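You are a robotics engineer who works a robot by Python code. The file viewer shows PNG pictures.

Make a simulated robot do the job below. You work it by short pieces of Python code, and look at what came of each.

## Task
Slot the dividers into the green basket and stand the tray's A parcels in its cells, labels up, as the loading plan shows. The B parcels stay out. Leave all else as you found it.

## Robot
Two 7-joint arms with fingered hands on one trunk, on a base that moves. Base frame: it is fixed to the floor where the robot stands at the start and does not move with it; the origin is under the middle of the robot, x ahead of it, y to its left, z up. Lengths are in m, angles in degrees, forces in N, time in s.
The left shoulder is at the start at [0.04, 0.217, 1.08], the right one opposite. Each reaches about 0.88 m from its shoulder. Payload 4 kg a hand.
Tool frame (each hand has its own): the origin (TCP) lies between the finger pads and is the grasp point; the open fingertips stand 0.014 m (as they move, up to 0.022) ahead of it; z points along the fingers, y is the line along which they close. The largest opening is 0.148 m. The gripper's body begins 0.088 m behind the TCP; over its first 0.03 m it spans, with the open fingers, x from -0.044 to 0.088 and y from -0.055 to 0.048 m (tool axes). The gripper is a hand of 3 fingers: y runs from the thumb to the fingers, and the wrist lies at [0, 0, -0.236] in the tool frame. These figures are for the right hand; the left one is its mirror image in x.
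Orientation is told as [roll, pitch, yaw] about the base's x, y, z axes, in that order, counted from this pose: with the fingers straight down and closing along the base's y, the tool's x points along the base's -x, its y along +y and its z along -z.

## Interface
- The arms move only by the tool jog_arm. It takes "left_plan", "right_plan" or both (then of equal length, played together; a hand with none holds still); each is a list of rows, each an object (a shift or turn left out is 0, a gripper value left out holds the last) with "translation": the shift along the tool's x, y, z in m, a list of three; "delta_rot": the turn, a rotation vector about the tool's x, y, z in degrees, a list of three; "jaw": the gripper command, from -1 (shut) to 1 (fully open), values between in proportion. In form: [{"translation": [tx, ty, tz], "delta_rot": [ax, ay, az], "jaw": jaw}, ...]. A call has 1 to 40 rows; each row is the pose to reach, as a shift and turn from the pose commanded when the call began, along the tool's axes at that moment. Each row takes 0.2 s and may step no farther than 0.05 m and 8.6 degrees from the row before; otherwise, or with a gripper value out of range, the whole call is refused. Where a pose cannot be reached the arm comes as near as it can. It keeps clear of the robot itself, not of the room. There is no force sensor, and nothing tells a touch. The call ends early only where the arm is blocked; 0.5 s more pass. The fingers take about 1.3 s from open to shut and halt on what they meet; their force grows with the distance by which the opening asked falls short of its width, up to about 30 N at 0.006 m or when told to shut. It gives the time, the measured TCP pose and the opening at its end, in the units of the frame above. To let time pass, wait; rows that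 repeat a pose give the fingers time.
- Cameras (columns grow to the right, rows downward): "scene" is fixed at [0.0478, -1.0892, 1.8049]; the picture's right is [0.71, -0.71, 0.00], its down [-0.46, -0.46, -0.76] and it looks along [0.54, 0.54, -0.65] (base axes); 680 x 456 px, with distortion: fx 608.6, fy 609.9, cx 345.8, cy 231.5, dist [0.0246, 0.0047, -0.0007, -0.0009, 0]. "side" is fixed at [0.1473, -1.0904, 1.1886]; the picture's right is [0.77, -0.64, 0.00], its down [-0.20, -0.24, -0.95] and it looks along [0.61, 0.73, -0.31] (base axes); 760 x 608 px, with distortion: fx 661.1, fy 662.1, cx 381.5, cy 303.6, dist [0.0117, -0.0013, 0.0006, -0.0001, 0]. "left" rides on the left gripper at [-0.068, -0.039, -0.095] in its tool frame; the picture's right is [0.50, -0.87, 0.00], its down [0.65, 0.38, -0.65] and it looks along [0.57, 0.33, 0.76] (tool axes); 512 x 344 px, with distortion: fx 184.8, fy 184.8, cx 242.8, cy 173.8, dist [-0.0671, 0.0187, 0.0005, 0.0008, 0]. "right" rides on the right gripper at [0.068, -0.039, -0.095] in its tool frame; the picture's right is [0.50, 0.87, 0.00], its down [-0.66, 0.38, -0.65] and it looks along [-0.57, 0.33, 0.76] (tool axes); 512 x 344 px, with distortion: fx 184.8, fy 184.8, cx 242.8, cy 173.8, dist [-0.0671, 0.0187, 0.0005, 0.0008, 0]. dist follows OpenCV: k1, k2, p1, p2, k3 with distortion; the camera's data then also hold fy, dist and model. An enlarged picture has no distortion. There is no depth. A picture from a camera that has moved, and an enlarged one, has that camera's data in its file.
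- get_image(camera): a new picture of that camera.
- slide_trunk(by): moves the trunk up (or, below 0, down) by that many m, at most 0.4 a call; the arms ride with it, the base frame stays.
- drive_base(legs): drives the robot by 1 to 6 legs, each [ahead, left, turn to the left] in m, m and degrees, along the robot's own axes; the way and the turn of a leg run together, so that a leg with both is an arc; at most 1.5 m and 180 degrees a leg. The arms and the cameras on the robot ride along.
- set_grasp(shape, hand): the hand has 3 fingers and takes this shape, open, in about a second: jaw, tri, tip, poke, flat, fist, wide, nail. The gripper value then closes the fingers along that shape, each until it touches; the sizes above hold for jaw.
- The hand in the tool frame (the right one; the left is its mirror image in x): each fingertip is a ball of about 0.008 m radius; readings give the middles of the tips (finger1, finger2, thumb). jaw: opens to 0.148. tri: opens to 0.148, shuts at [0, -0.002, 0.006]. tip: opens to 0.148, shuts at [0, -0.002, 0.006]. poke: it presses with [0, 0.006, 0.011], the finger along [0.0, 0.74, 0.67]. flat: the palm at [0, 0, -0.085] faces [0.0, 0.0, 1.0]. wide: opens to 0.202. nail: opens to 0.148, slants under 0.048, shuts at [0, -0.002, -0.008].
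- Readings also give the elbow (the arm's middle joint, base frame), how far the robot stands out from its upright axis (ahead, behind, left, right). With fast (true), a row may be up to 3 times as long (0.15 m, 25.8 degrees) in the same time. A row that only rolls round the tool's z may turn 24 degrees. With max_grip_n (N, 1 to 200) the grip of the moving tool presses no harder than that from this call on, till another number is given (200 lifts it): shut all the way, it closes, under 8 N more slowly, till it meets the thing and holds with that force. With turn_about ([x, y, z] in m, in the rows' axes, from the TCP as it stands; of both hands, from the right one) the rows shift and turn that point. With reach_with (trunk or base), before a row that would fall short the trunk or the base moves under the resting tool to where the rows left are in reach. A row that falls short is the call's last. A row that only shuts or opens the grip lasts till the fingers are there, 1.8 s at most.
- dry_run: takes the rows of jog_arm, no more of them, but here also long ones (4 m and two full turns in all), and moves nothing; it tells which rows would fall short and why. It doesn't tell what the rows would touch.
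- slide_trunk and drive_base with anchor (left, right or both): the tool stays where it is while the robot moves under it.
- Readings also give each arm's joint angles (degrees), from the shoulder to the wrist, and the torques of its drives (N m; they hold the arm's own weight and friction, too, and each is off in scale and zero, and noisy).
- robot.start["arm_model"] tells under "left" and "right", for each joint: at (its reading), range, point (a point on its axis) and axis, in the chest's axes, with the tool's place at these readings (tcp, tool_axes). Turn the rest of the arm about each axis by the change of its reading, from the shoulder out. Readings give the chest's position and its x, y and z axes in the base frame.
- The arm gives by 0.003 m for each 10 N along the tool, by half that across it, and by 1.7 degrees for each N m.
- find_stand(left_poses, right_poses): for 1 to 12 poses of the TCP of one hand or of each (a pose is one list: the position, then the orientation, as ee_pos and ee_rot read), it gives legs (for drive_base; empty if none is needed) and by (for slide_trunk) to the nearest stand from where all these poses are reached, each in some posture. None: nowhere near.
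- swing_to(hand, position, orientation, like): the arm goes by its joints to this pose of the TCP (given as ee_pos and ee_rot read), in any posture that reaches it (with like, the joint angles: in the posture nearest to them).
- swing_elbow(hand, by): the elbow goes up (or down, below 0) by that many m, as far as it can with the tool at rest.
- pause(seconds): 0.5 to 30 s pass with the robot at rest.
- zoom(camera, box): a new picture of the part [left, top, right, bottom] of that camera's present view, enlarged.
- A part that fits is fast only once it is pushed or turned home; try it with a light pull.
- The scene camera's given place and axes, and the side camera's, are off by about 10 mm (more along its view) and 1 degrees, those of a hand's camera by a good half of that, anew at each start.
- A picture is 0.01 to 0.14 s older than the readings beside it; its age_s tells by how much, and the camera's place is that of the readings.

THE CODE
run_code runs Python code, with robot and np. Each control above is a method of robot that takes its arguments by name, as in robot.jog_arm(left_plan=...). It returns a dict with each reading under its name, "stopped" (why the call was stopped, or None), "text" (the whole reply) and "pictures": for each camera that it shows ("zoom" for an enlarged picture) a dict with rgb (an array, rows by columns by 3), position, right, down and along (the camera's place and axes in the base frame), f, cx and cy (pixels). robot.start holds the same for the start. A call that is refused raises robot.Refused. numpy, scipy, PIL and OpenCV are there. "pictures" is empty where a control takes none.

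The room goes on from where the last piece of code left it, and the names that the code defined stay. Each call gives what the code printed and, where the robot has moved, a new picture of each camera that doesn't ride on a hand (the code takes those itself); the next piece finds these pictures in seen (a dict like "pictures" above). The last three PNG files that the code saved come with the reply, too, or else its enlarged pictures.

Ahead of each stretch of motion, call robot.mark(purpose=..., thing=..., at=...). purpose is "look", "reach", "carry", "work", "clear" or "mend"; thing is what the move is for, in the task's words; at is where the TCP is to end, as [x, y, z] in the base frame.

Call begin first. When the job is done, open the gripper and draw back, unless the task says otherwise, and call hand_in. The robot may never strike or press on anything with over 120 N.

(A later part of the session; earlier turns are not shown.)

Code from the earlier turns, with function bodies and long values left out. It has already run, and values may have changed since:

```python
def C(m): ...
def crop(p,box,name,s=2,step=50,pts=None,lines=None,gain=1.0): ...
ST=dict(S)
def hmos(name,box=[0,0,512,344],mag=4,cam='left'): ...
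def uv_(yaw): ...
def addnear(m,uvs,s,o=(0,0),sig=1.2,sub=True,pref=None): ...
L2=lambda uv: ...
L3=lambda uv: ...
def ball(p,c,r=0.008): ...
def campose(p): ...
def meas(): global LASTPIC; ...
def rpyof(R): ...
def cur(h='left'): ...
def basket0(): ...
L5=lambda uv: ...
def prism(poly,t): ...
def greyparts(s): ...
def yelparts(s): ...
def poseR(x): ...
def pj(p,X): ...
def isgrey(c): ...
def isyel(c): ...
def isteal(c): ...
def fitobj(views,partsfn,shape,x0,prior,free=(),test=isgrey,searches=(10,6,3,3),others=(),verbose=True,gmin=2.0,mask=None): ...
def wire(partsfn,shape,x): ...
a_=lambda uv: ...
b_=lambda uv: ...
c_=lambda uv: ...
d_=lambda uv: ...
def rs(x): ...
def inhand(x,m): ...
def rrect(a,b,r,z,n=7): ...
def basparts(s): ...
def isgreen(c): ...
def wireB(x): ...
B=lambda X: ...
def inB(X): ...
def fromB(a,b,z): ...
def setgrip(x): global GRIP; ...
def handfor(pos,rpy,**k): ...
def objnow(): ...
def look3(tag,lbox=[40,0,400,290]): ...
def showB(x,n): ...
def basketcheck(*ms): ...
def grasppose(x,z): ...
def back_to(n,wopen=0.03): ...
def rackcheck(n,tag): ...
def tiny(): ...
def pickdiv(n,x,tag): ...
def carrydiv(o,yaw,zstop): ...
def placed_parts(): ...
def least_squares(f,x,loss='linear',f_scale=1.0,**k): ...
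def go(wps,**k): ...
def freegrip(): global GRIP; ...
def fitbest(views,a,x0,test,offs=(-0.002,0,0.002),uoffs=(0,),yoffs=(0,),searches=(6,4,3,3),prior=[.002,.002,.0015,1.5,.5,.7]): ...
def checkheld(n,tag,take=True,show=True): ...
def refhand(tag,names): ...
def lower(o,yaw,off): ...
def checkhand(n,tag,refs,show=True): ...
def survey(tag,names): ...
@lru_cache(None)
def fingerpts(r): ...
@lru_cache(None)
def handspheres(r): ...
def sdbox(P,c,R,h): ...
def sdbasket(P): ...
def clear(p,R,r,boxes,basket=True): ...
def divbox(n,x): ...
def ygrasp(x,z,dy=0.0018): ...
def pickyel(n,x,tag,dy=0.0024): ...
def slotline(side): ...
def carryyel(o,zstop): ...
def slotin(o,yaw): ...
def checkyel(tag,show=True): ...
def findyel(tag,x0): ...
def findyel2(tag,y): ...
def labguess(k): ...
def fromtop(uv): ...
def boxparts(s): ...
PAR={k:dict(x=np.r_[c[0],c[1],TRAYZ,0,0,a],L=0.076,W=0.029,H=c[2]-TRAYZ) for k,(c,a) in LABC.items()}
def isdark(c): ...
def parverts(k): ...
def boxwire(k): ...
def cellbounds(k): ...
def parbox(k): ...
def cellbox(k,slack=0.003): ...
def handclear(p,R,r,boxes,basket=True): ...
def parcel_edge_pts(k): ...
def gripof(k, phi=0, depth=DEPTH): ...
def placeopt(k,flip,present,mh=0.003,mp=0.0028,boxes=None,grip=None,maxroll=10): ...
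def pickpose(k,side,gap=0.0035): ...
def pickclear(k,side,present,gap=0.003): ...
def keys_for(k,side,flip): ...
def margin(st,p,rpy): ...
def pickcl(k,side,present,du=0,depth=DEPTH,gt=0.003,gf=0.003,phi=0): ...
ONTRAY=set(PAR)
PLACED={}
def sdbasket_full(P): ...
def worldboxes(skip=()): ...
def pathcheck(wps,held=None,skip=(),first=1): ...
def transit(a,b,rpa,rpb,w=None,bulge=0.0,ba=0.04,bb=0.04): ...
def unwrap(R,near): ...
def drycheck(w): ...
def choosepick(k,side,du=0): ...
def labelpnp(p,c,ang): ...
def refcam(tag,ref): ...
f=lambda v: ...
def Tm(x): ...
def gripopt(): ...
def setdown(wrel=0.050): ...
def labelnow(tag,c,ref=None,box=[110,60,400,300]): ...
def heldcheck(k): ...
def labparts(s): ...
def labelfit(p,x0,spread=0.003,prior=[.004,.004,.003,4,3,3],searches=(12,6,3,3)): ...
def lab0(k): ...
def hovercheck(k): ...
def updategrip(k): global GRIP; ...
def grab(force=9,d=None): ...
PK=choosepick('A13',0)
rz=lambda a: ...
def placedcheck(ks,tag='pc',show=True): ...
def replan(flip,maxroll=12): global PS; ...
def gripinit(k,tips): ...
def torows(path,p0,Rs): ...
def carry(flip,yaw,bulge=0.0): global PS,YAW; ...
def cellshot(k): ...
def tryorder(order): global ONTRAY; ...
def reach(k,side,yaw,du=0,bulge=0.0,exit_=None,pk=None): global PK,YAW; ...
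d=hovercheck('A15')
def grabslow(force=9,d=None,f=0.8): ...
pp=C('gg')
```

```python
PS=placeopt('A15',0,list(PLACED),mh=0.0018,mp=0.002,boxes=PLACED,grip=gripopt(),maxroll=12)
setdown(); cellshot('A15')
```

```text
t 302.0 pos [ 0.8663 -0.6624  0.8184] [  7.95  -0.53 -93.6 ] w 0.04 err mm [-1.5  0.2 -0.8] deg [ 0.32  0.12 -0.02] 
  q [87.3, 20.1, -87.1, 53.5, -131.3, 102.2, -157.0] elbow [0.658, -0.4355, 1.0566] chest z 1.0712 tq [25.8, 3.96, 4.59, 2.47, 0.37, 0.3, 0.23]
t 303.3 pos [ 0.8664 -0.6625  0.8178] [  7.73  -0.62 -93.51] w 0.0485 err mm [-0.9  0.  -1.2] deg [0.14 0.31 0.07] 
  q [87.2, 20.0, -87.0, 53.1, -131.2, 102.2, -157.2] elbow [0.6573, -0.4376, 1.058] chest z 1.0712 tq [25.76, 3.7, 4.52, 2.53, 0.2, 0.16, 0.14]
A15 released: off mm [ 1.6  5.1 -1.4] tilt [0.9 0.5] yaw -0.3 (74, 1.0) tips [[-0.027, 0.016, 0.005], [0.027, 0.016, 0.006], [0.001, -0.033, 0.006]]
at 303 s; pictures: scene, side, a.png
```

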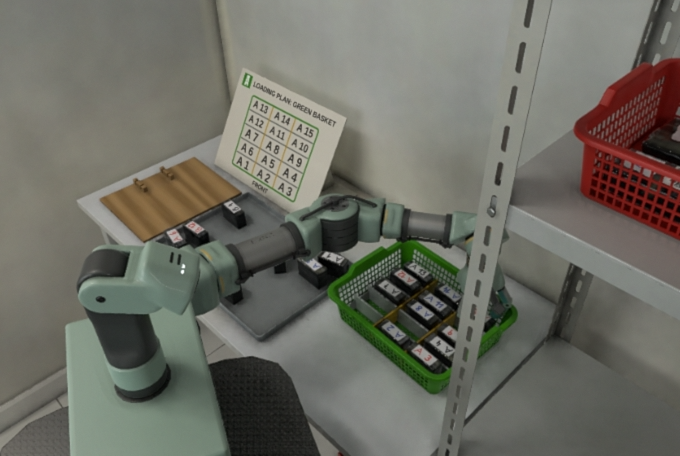

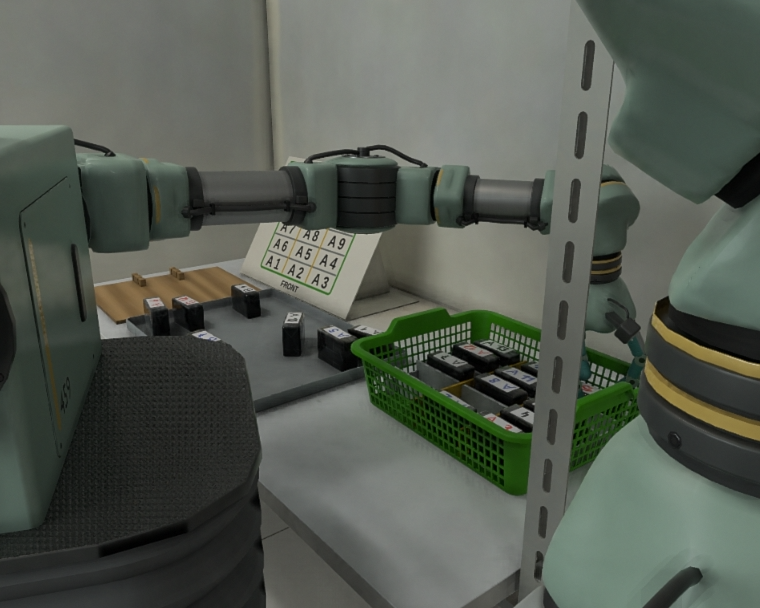

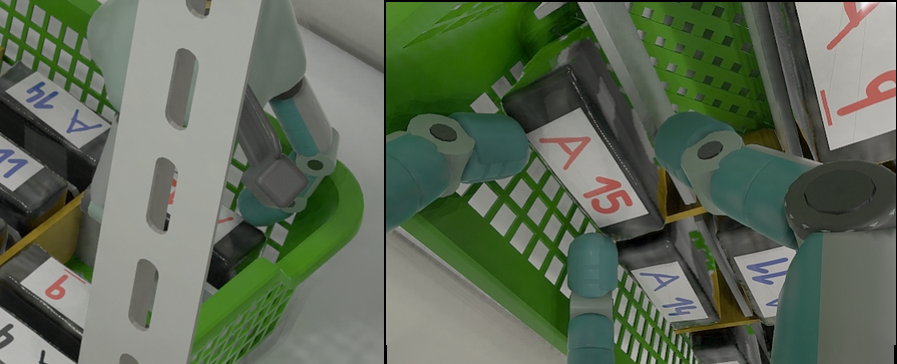

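```python
print(np.round(PLACED['A15'][0]-cellbox('A15')[0],4))
if np.linalg.norm(PLACED['A15'][0]-cellbox('A15')[0])<1e-6:
    c,Rq,h=PLACED['A15']; PLACED['A15']=(np.array(c)+[0.0016,0.005,0],Rq,h)
r=reach('A5',0,-93); d=hovercheck('A5'); placedcheck(['A14'])
```

```text
[0. 0. 0.]
A5 gaps 0.007 0.006 depth 0.0095 [('A1', 4.2), ('A10', 49.8)]
near: {} of 15
rows 15
t 307.5 pos [ 0.7343 -0.2873  0.8321] [  0.16  -0.09 -93.63] w 0.0588 err mm [-1.1  2.1 -0.7] deg [-0.1  -0.15 -0.33] 
  q [92.0, 79.9, -92.4, 105.3, -124.6, 108.3, -168.3] elbow [0.5289, -0.093, 1.0739] chest z 1.0694 tq [13.33, 3.17, 6.04, 2.21, 0.29, 0.38, 0.21]
label off mm [ 0.4  0.5 -0.5] [ 0.4  0.4 -0.2] (89, 1.0)
A14 in cell: off mm [ 3.6 -7. ] tilt [-0.1  0.4] yaw -3.3 (86, 0.95)
basket moved mm [0.3 0.2] deg -0.23
at 308 s; pictures: scene, side, a.png
```

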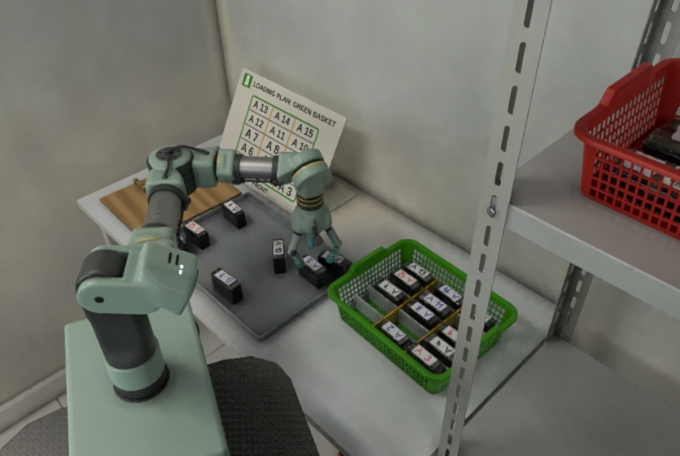

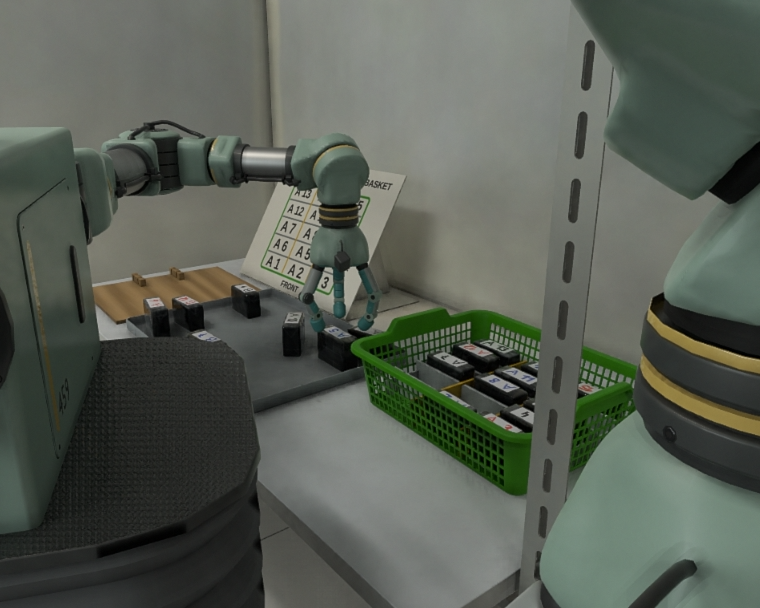

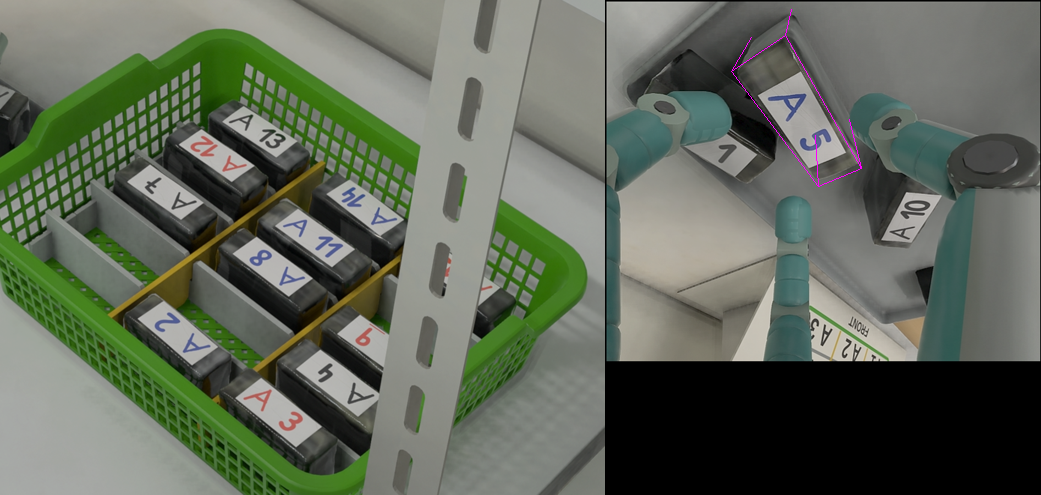

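```python
grab(9,d); carry(0,-94)
```

```text
t 309.7 pos [ 0.7369 -0.2897  0.8037] [  0.15  -0.02 -93.06] w 0.0428 err mm [ 1.3 -0.6  0.9] deg [-0.03 -0.14  0.25] 
  q [88.0, 79.3, -92.9, 104.5, -123.7, 102.5, -165.0] elbow [0.534, -0.0959, 1.065] chest z 1.0694 tq [12.5, 3.78, 5.64, 1.82, 0.32, 0.25, 0.2]
tips [[-0.022, 0.014, 0.006], [0.026, 0.016, 0.006], [-0.001, -0.032, 0.006]]
label moved [ 3.1  0.9 -0.4] [ 0.4 -0.1 -0.4] (152, 1.0)
grip [ 0.0002 -0.009   0.0532] roll -0.6
place dc [ 0.2 -0.1] z,roll,pitch [14.8 -0.6 -0.1] low 14.6 hand [  0.   -0.1 -93.7]
near: {} of 14
t 313.9 pos [ 0.7535 -0.5672  0.8566] [ -0.29  -0.25 -93.63] w 0.0403 err mm [-0.  -0.6  2.1] deg [-0.14  0.34  0.09] 
  q [93.7, 41.1, -91.7, 92.4, -122.5, 109.9, -143.1] elbow [0.6559, -0.2987, 1.0891] chest z 1.0724 tq [21.86, 4.24, 5.96, 1.89, 0.27, 0.21, 0.23]
in hand [ 0.0005 -0.0089  0.0529] [ 1.3 -0.7  1.2] tips [[-0.017, 0.012, 0.005], [0.02, 0.01, 0.004], [0.0, -0.031, 0.006]] fit (153, 1.0)
place dc [-0.3 -0. ] z,roll,pitch [15.1  1.  -0.1] low 14.8 hand [ -0.3   0.6 -94.9]
at 314 s; pictures: scene, side, a.png
```

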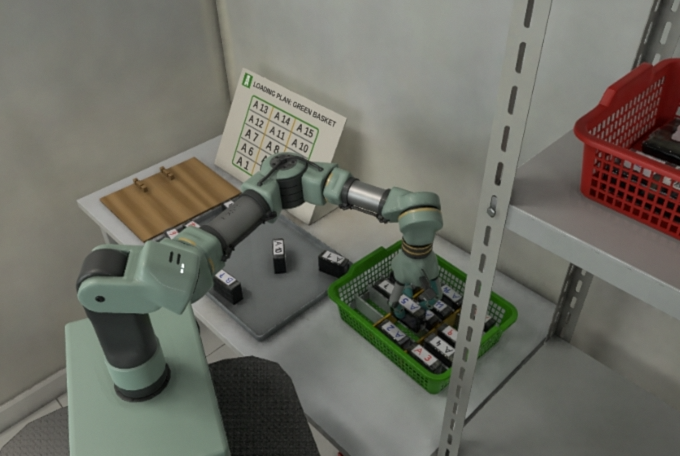

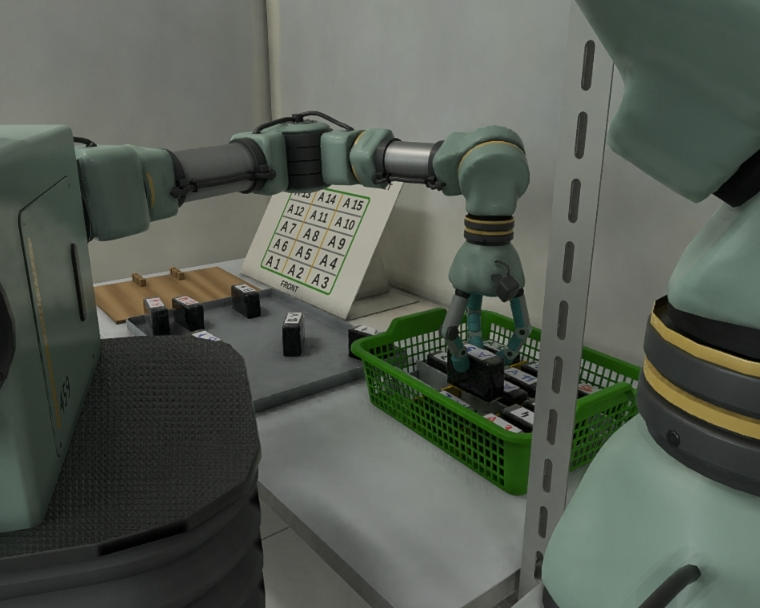

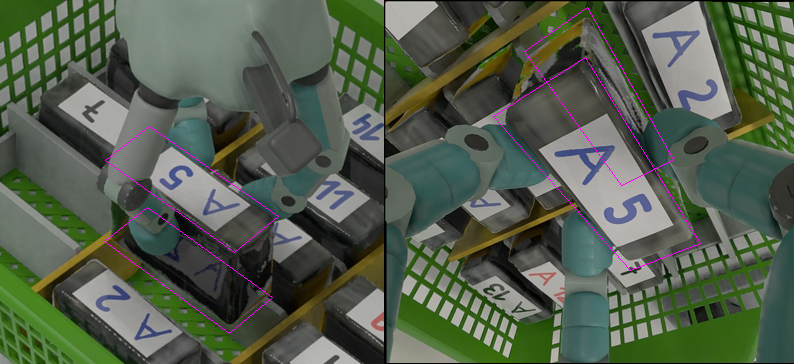

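```python
setdown(); cellshot('A5')
```

```text
t 315.3 pos [ 0.7547 -0.5687  0.8166] [ -0.37   0.46 -94.6 ] w 0.0403 err mm [ 1.5 -1.1 -2. ] deg [-0.16  0.09  0.31] 
  q [88.6, 40.3, -91.0, 91.5, -125.4, 107.4, -142.9] elbow [0.6527, -0.3088, 1.0663] chest z 1.0725 tq [21.69, 3.42, 5.93, 1.46, 0.26, 0.17, 0.12]
t 316.3 pos [ 0.7549 -0.5689  0.8169] [ -0.37   0.5  -94.65] w 0.0484 err mm [ 1.2 -1.  -1.1] deg [-0.07  0.07  0.17] 
  q [88.6, 40.3, -91.0, 91.5, -125.3, 107.4, -143.0] elbow [0.6527, -0.3088, 1.0663] chest z 1.0725 tq [22.19, 3.63, 5.9, 1.63, 0.33, 0.32, 0.16]
A5 released: off mm [ 1.1 -3.7 -2.4] tilt [ 0.5 -0. ] yaw -2.8 (85, 1.0) tips [[-0.021, 0.014, 0.005], [0.024, 0.013, 0.004], [-0.0, -0.036, 0.006]]
at 316 s; pictures: scene, side, a.png
```

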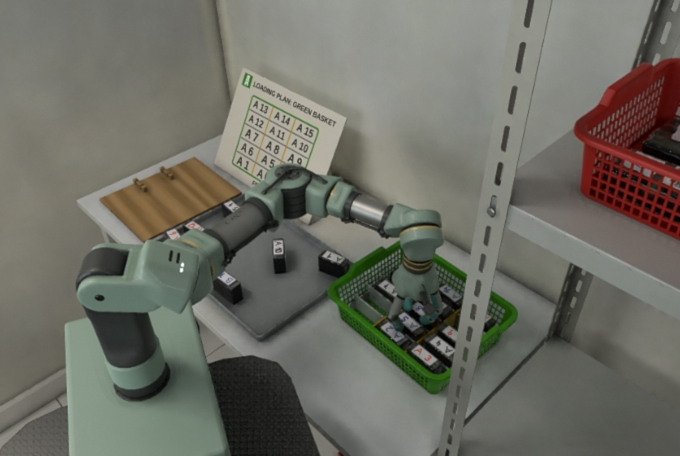

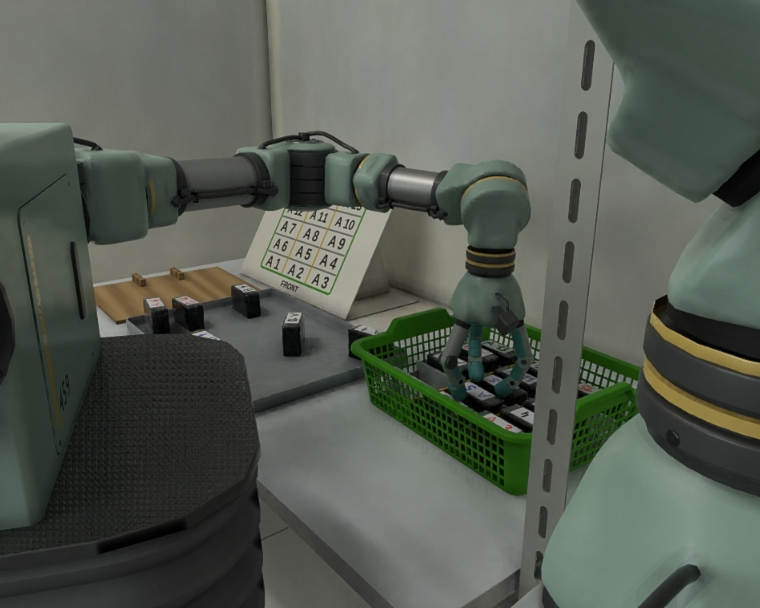

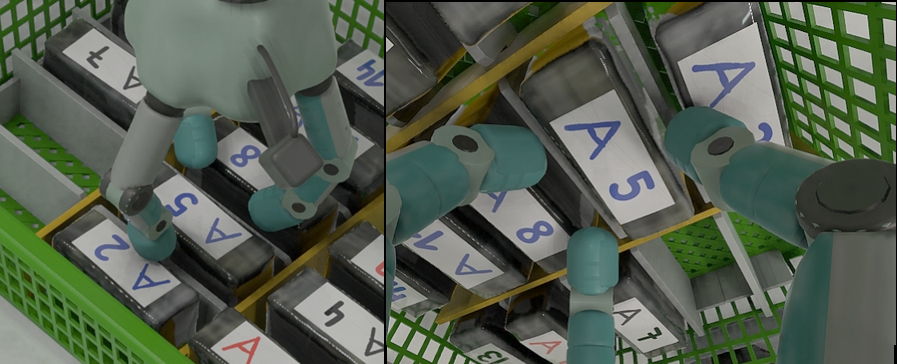

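```python
r=reach('A10',1,51); d=hovercheck('A10'); placedcheck(['A5','A2','A8'])
```

```text
A10 gaps 0.007 0.006 depth 0.0095 [('A1', 52.7), ('B7', 72.7)]
near: {} of 25
rows 24
t 322.2 pos [ 0.7007 -0.1874  0.8339] [-0.06  0.16 50.66] w 0.0569 err mm [ 1.4 -1.8  0.3] deg [-0.16  0.06 -0.26] 
  q [79.8, 93.7, -80.3, 105.0, -124.1, 108.3, -37.9] elbow [0.4565, -0.0476, 1.0752] chest z 1.0697 tq [9.35, 7.09, 6.11, 2.22, 0.21, 0.26, 0.18]
label off mm [ 0.2 -0.1 -0.6] [-0.3 -0.5 -0.4] (88, 1.0)
A5 in cell: off mm [-0.8 -4. ] tilt [0.  0.2] yaw -2.8 (92, 1.0)
A2 in cell: off mm [3.1 1.3] tilt [0.3 0. ] yaw -3.0 (92, 1.0)
A8 in cell: off mm [ 2.7 -2.2] tilt [-0.1  0.4] yaw -0.4 (89, 1.0)
basket moved mm [0.2 0.2] deg -0.23
at 322 s; pictures: scene, side, a.png
```

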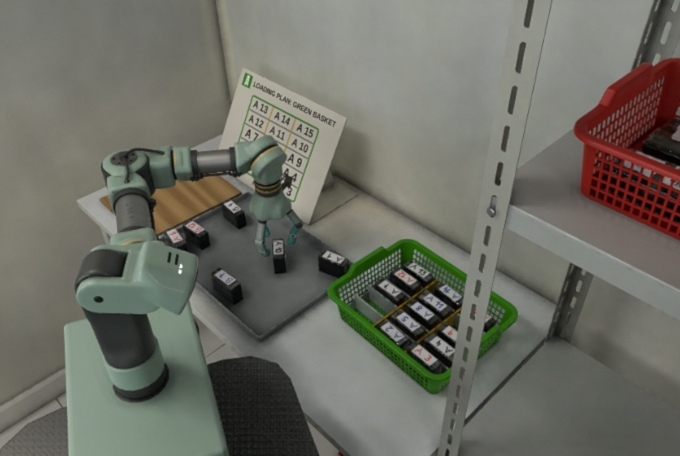

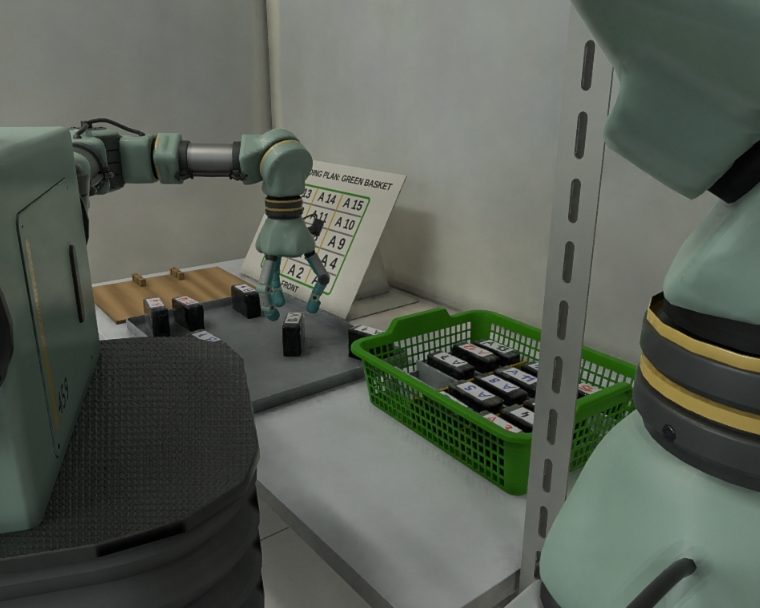

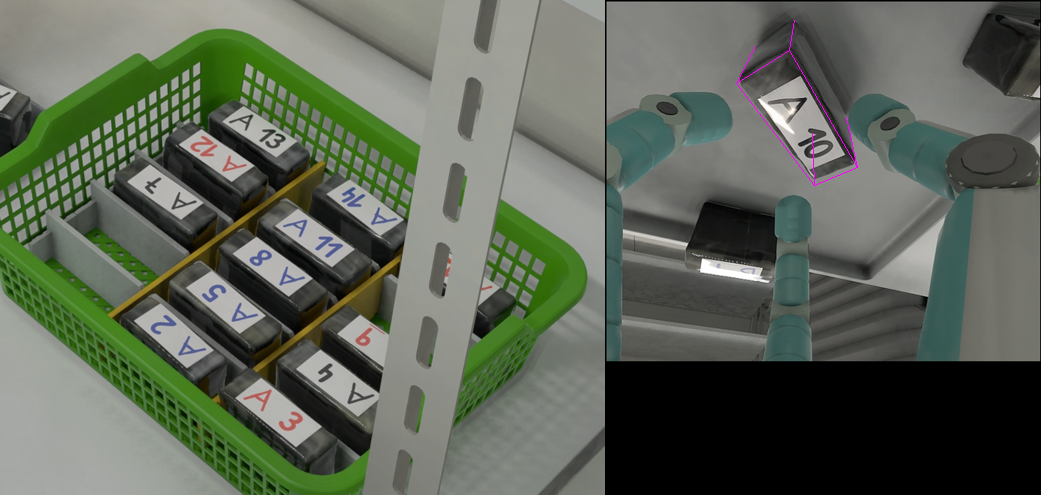

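```python
grab(9,d); carry(1,86)
```

```text
t 324.5 pos [ 0.7003 -0.1849  0.8033] [-0.08  0.07 50.73] w 0.0397 err mm [ 0.8  0.7 -0.3] deg [-0.11 -0.02 -0.19] 
  q [77.0, 93.6, -83.3, 104.7, -121.8, 100.5, -34.5] elbow [0.4578, -0.0489, 1.0743] chest z 1.0697 tq [8.77, 7.37, 5.73, 1.87, 0.28, 0.13, 0.19]
tips [[-0.021, 0.016, 0.006], [0.022, 0.014, 0.005], [-0.0, -0.03, 0.006]]
label moved [-0.9  1.  -1. ] [-0.3 -0.6  0.1] (151, 0.96)
grip [ 0.0014 -0.0075  0.0524] roll -0.2
place dc [0.7 0. ] z,roll,pitch [16.1  1.1  1.1] low 15.1 hand [ 1.4  1.1 86.3]
near: {} of 19
t 329.6 pos [ 0.8175 -0.6608  0.8535] [ 1.15  0.86 86.2 ] w 0.0372 err mm [-1.9  1.4 -1. ] deg [ 0.19 -0.25 -0.08] 
  q [86.0, 20.9, -75.4, 58.2, -141.3, 122.6, 14.7] elbow [0.6563, -0.4294, 1.0574] chest z 1.0712 tq [25.43, 4.42, 4.89, 2.96, 0.25, 0.17, 0.17]
in hand [ 0.0018 -0.0053  0.0522] [ 3.2  0.2 -0.2] tips [[-0.016, 0.013, 0.004], [0.016, 0.012, 0.004], [-0.0, -0.03, 0.006]] fit (149, 0.99)
place dc [0.8 0. ] z,roll,pitch [16.1  3.2  1. ] low 14.7 hand [-0.   0.8 86.5]
at 330 s; pictures: scene, side, a.png
```

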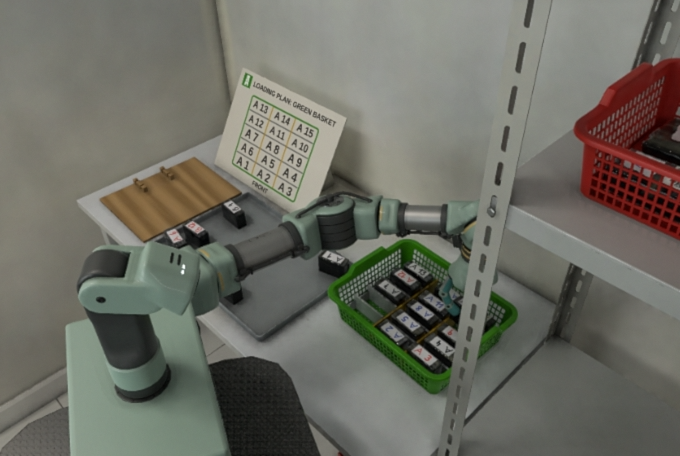

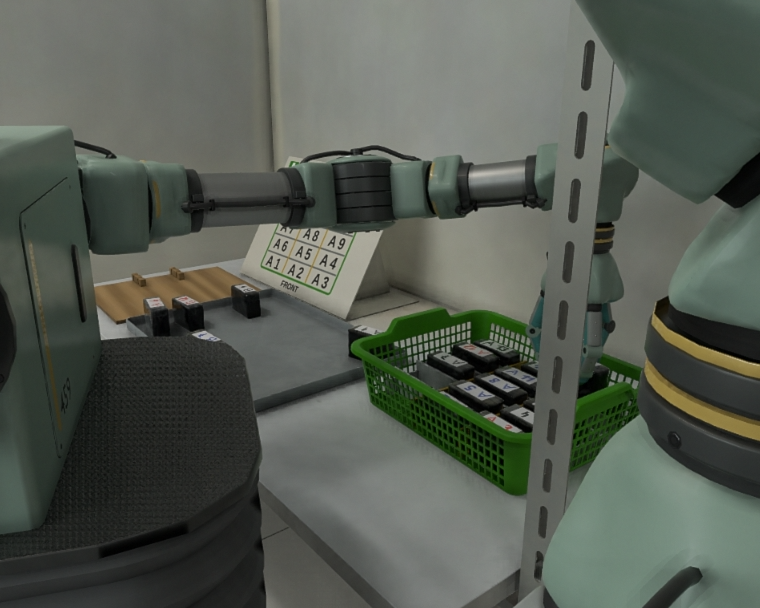

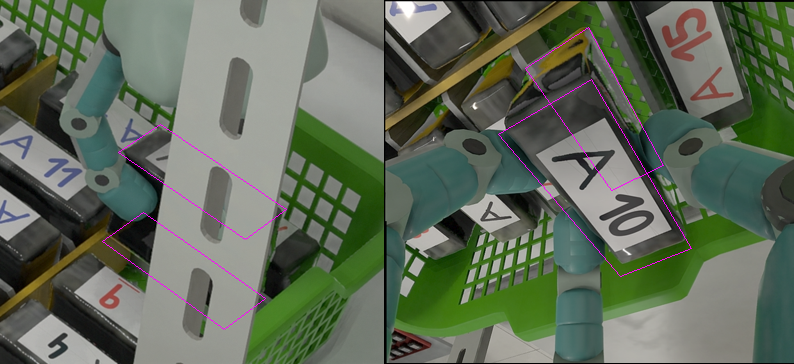

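```python
setdown(); cellshot('A10')
```

```text
t 331.1 pos [ 0.8221 -0.6618  0.818 ] [ 0.28  0.77 86.71] w 0.037 err mm [ 1.7  0.5 -1. ] deg [0.05 0.3  0.22] 
  q [82.3, 20.5, -74.8, 57.5, -142.2, 118.2, 16.9] elbow [0.6559, -0.4303, 1.0303] chest z 1.0713 tq [25.83, 4.31, 4.44, 2.48, -0.03, -0.13, 0.09]
t 332.1 pos [ 0.8223 -0.6616  0.8182] [ 0.18  0.77 86.71] w 0.0517 err mm [ 1.5  0.5 -0.5] deg [0.02 0.11 0.16] 
  q [82.3, 20.6, -74.8, 57.7, -142.2, 118.2, 17.0] elbow [0.6559, -0.4303, 1.0303] chest z 1.0713 tq [25.48, 4.93, 4.48, 3.15, 0.17, 0.27, 0.21]
A10 released: off mm [ 0.8  4.1 -1.8] tilt [-0.4 -0.1] yaw -2.0 (92, 1.0) tips [[-0.03, 0.017, 0.006], [0.029, 0.018, 0.007], [0.0, -0.033, 0.006]]
at 332 s; pictures: scene, side, a.png
```

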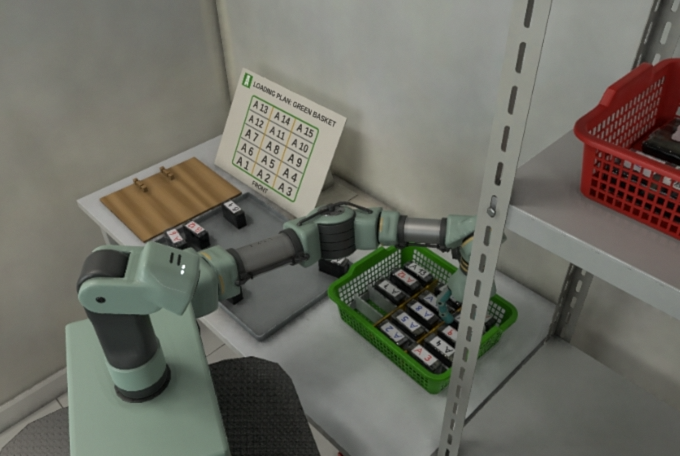

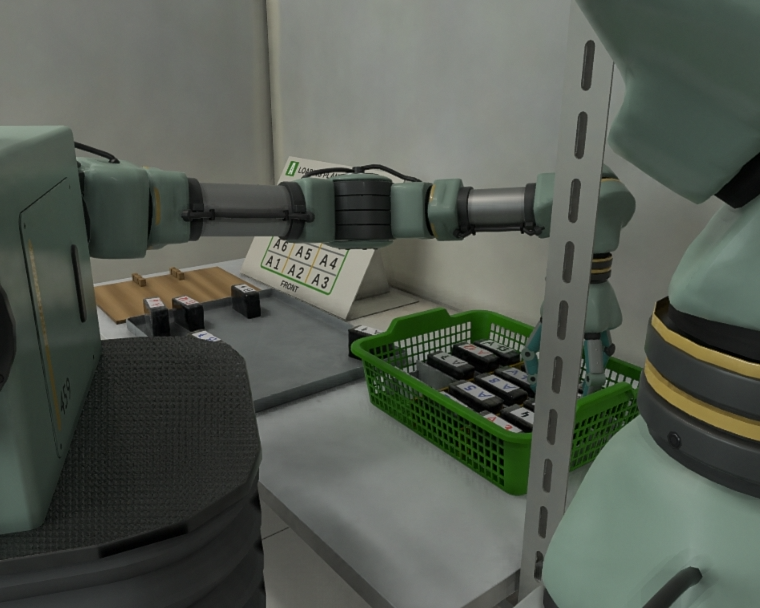

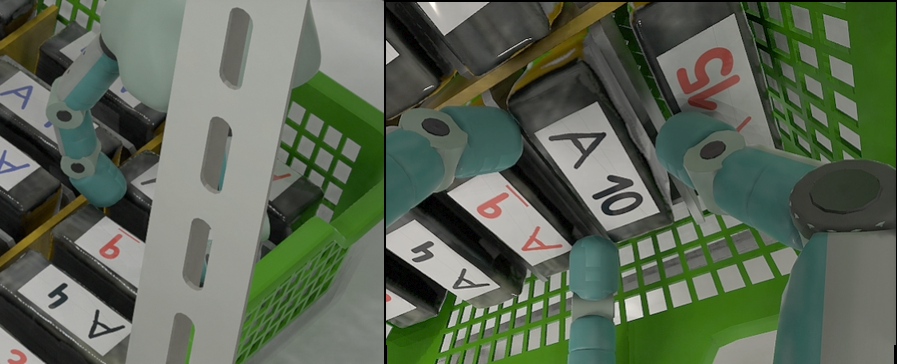

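```python
r=reach('A1',1,104); d=hovercheck('A1'); placedcheck(['A11'])
print(handclear(PK['p'],PK['R'],PK['w']/2+0.008,[]))
```

```text
A1 gaps 0.007 0.006 depth 0.0095 [('B7', 158.0), ('B4', 220.5)]
near: {'hand-basket': (5.1, 9)} of 14
rows 14
t 335.7 pos [ 0.768  -0.3085  0.8302] [  0.21  -0.19 104.4 ] w 0.0592 err mm [-1.2  2.3  1. ] deg [ 0.13  0.25 -0.03] 
  q [72.8, 72.7, -68.3, 97.3, -134.2, 118.2, 22.6] elbow [0.558, -0.1224, 1.0412] chest z 1.0698 tq [15.63, 7.48, 5.75, 1.75, 0.15, 0.32, 0.19]
label off mm [ 0.8 -2.  -0.6] [-0.4 -0.7  0.2] (86, 0.99)
A11 in cell: off mm [-2.  -4.5] tilt [-0.1  0.3] yaw 0.1 (88, 1.0)
basket moved mm [0.3 0.2] deg -0.22
-0.14669609738033276
at 336 s; pictures: scene, side, a.png
```

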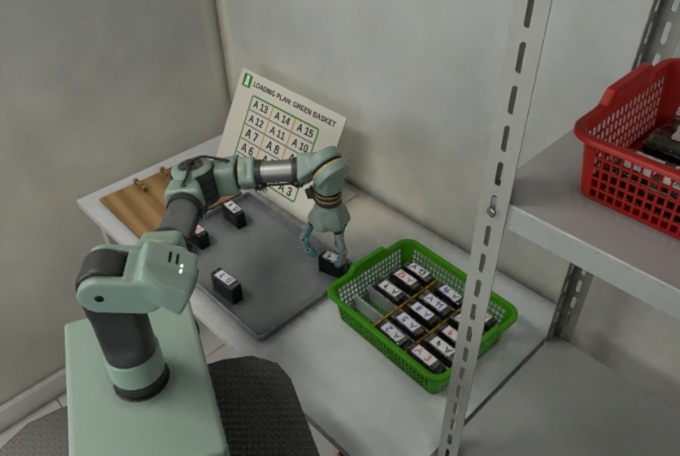

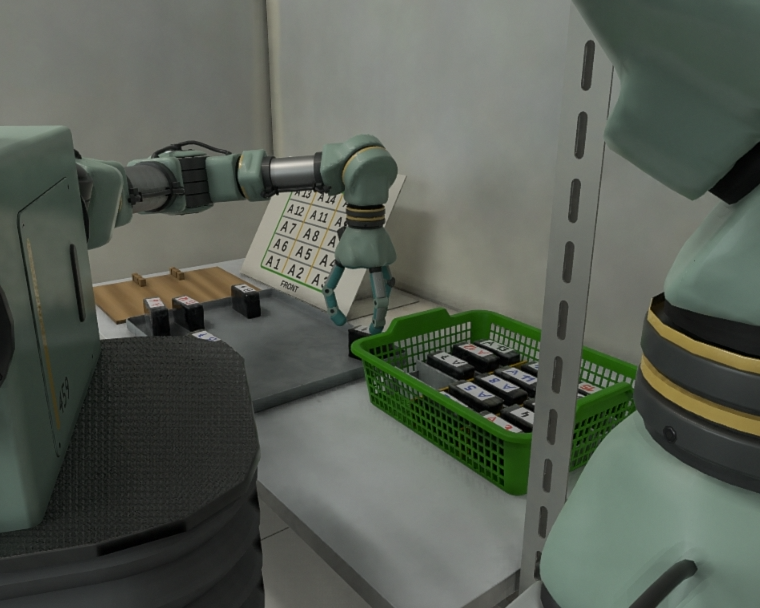

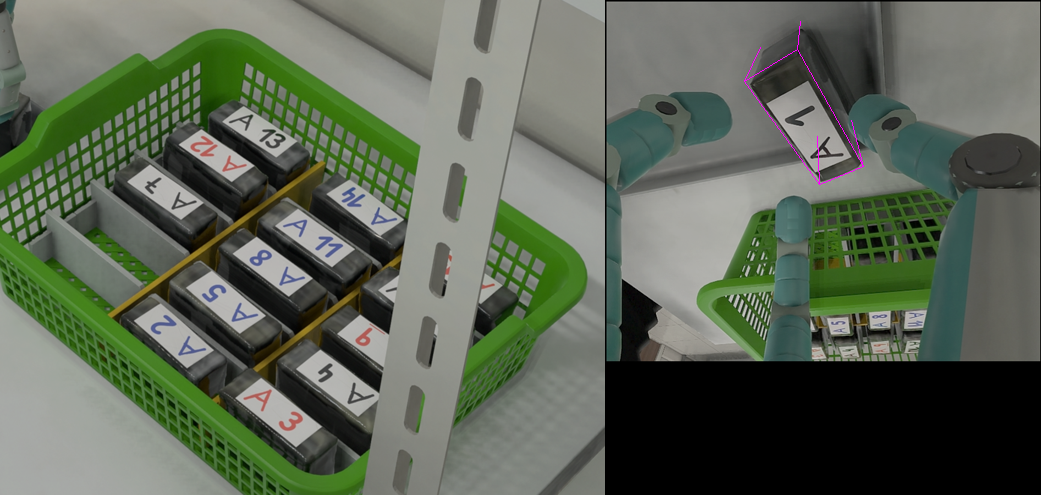

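```python
grab(9,d); carry(1,86)
```

```text
t 338.3 pos [ 0.7708 -0.315   0.7973] [ -0.01   0.18 104.38] w 0.0411 err mm [ 1.2 -3.  -2. ] deg [-0.17 -0.05 -0.06] 
  q [67.8, 71.7, -67.5, 96.7, -133.2, 111.9, 26.1] elbow [0.5586, -0.1218, 1.0286] chest z 1.0698 tq [15.05, 9.11, 6.37, 2.26, 0.31, 0.15, 0.2]
tips [[-0.017, 0.013, 0.003], [0.018, 0.012, 0.006], [-0.001, -0.031, 0.006]]
label moved [ 2.9 -2.  -0.1] [ 1.5 -0.4  0.2] (141, 1.0)
grip [-0.003  -0.0084  0.0472] roll 1.6
place dc [ 1.1 -0.1] z,roll,pitch [12.7  9.2 -0. ] low 10.4 hand [ 7.6 -0.  86.3]
near: {} of 12
t 341.2 pos [ 0.7048 -0.4732  0.8492] [ 7.44 -0.19 86.38] w 0.0411 err mm [ 0.8 -1.1 -1.9] deg [ 0.17 -0.13  0.1 ] 
  q [78.2, 54.1, -70.3, 104.6, -134.9, 130.9, 23.9] elbow [0.6236, -0.22, 1.032] chest z 1.07 tq [18.84, 6.39, 6.01, 2.76, 0.35, 0.2, 0.23]
in hand [-0.0024 -0.0095  0.0471] [2.9 0.7 0.3] tips [[-0.018, 0.012, 0.004], [0.018, 0.011, 0.004], [0.0, -0.033, 0.006]] fit (156, 1.0)
place dc [0.1 0.5] z,roll,pitch [16.3 12.   0.7] low 12.9 hand [ 9.1  0.1 85.9]
at 341 s; pictures: scene, side, a.png
```

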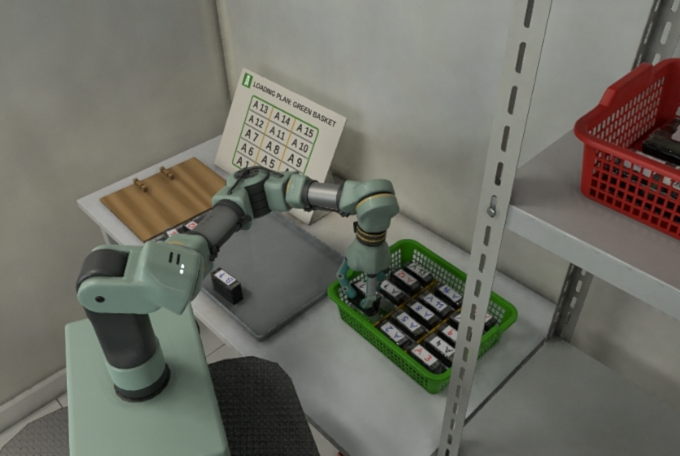

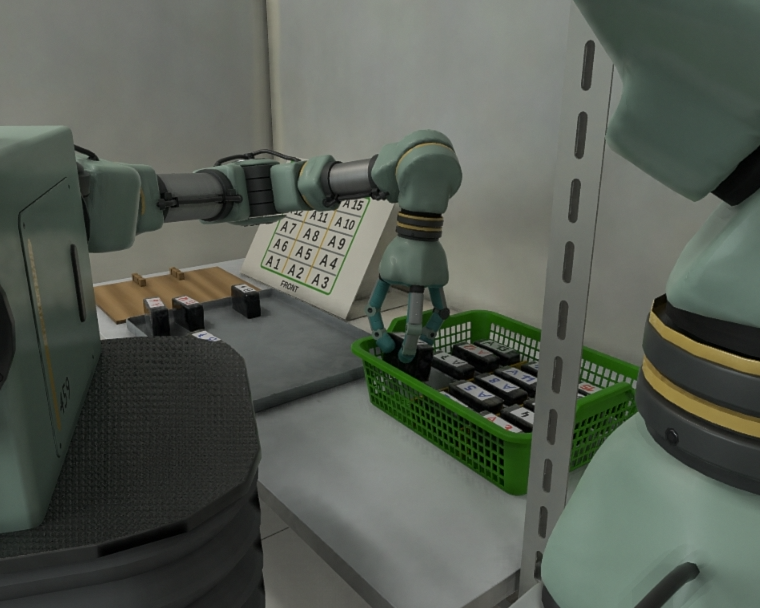

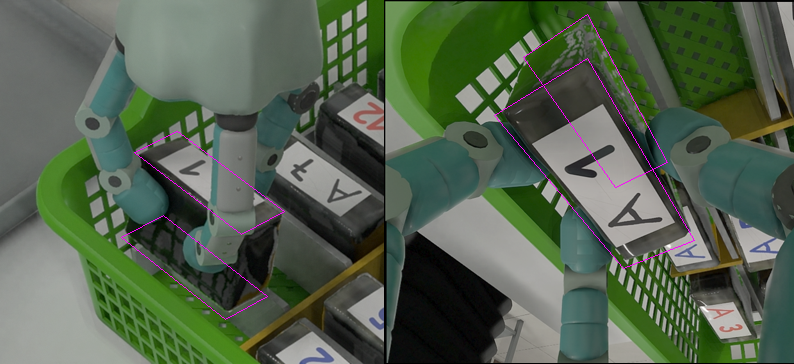

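```python
setdown(); cellshot('A1')
```

```text
t 342.6 pos [ 0.705  -0.4726  0.8157] [ 9.26  0.26 85.95] w 0.0411 err mm [ 1.7 -1.7  0.6] deg [-0.12  0.16  0.04] 
  q [73.7, 53.7, -70.2, 102.6, -134.4, 126.9, 23.7] elbow [0.6218, -0.2199, 1.0146] chest z 1.07 tq [19.04, 6.93, 5.97, 2.86, 0.31, 0.3, 0.23]
t 343.7 pos [ 0.7051 -0.4723  0.8158] [ 9.23  0.26 85.97] w 0.0493 err mm [ 1.3 -0.9  0.6] deg [-0.09  0.08  0.05] 
  q [73.7, 53.8, -70.1, 102.7, -134.4, 126.9, 23.7] elbow [0.6218, -0.2199, 1.0146] chest z 1.07 tq [18.4, 5.91, 5.78, 2.77, 0.33, 0.36, 0.17]
A1 released: off mm [ 4.3 -2.8 -1.9] tilt [-0.7 -0.2] yaw -1.0 (79, 0.97) tips [[-0.026, 0.014, 0.005], [0.026, 0.014, 0.005], [-0.0, -0.034, 0.006]]
at 344 s; pictures: scene, side, a.png
```

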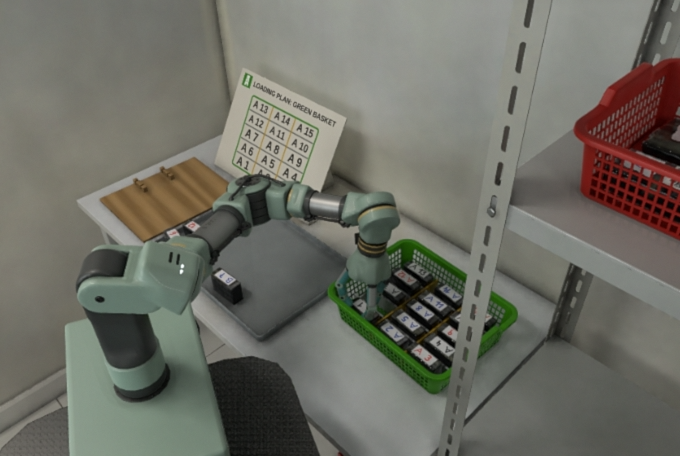

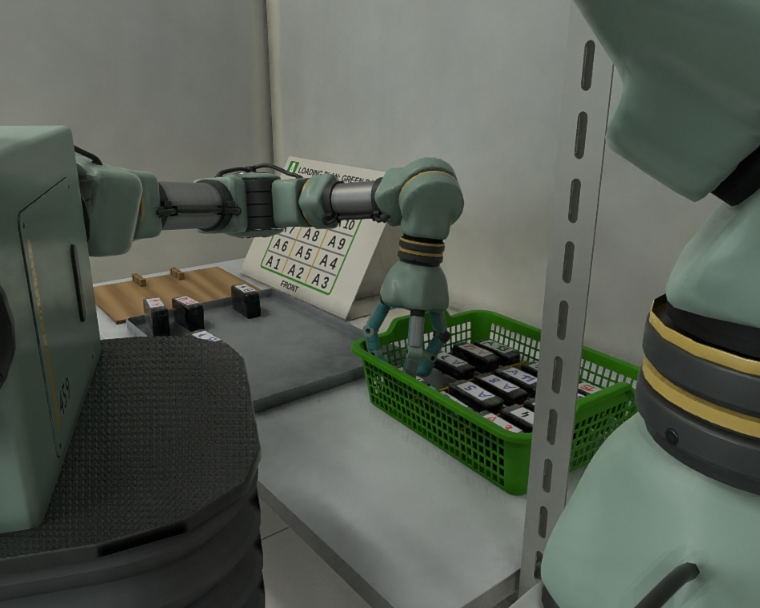

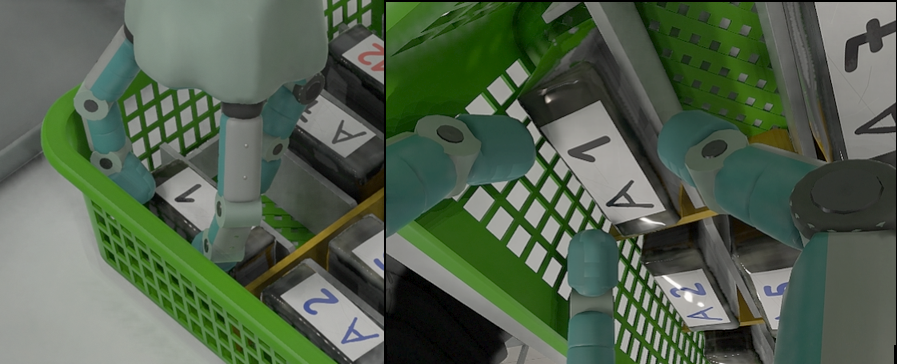

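```python
PAR['B12']['x']=PAR['B12']['x']+np.array([-0.001,0,0,0,0,2.0])
r=reach('A6',1,80); d=hovercheck('A6'); placedcheck(['A1','A7'])
```

```text
A6 gaps 0.007 0.006 depth 0.0095 [('B12', 3.6), ('B4', 110.4)]
near: {} of 17
rows 17
t 347.8 pos [0.5476 0.0272 0.8337] [-0.09  0.03 79.94] w 0.06 err mm [ 0.6  0.5 -1.9] deg [-0.04 -0.08  0.17] 
  q [78.3, 123.8, -87.3, 97.3, -114.5, 98.5, -42.3] elbow [0.2678, -0.0132, 1.1041] chest z 1.0673 tq [-1.59, 7.17, 6.13, 1.35, 0.23, 0.31, 0.22]
label off mm [-0.2 -0.2  0. ] [-0.1 -0.2 -0. ] (81, 0.84)
A1 in cell: off mm [ 4.9 -3.3] tilt [ 0.  -0.1] yaw -1.2 (88, 1.0)
A7 in cell: off mm [-2.7 -2.3] tilt [0.2 0.1] yaw 1.8 (85, 1.0)
basket moved mm [0.4 0.1] deg -0.22
at 348 s; pictures: scene, side, a.png
```

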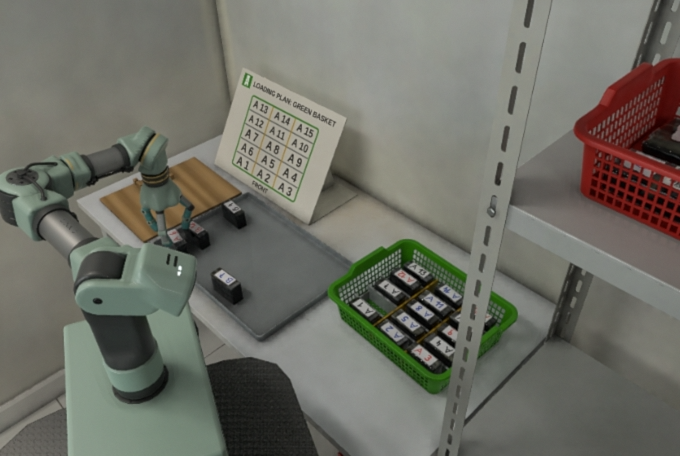

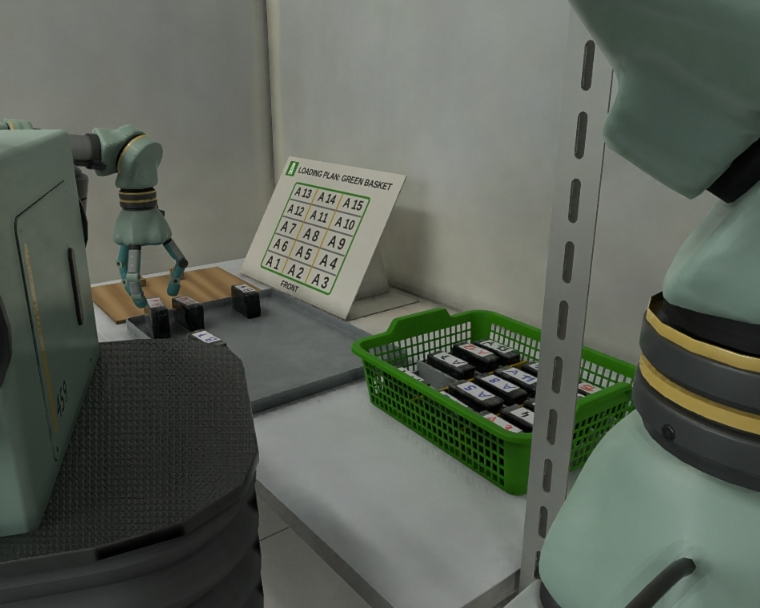

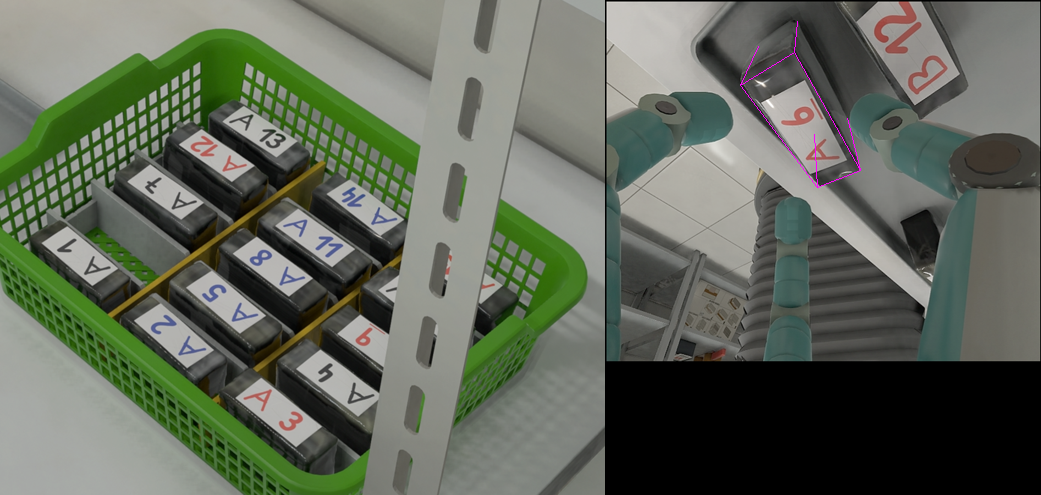

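```python
grab(9,d); carry(1,86)
```

```text
t 350.2 pos [0.5463 0.0272 0.806 ] [-0.11 -0.04 79.94] w 0.0408 err mm [-0.6  0.7  0.3] deg [ 0.02 -0.11  0.16] 
  q [80.6, 123.3, -92.8, 97.3, -114.3, 94.0, -40.1] elbow [0.2727, -0.0114, 1.0938] chest z 1.0673 tq [-1.06, 7.0, 5.45, 1.08, 0.21, 0.2, 0.16]
tips [[-0.027, 0.015, 0.006], [0.022, 0.014, 0.007], [0.0, -0.03, 0.006]]
label moved [-2.2  0.1 -0.1] [-0.8 -0.3  0.3] (150, 0.89)
grip [ 0.0006 -0.0081  0.0557] roll -0.6
place dc [-1.3  0.1] z,roll,pitch [14.7 -2.6 -0. ] low 14.1 hand [-1.9 -0.  86.3]
near: {} of 20
t 354.8 pos [ 0.7387 -0.4732  0.8571] [-2.01  0.02 85.86] w 0.0388 err mm [-0.8 -2.5 -0. ] deg [-0.03 -0.1  -0.42] 
  q [76.9, 54.4, -67.4, 105.7, -142.5, 128.7, 23.2] elbow [0.6226, -0.2186, 1.0325] chest z 1.0741 tq [18.8, 6.61, 6.07, 2.38, 0.17, 0.15, 0.15]
in hand [ 0.0002 -0.0066  0.0548] [ 2.5  0.6 -0.5] tips [[-0.018, 0.012, 0.002], [0.014, 0.012, 0.004], [0.0, -0.03, 0.006]] fit (137, 0.99)
place dc [-0.3 -0. ] z,roll,pitch [16.  -0.6  0.4] low 15.6 hand [-3.1 -0.2 86.8]
at 355 s; pictures: scene, side, a.png
```

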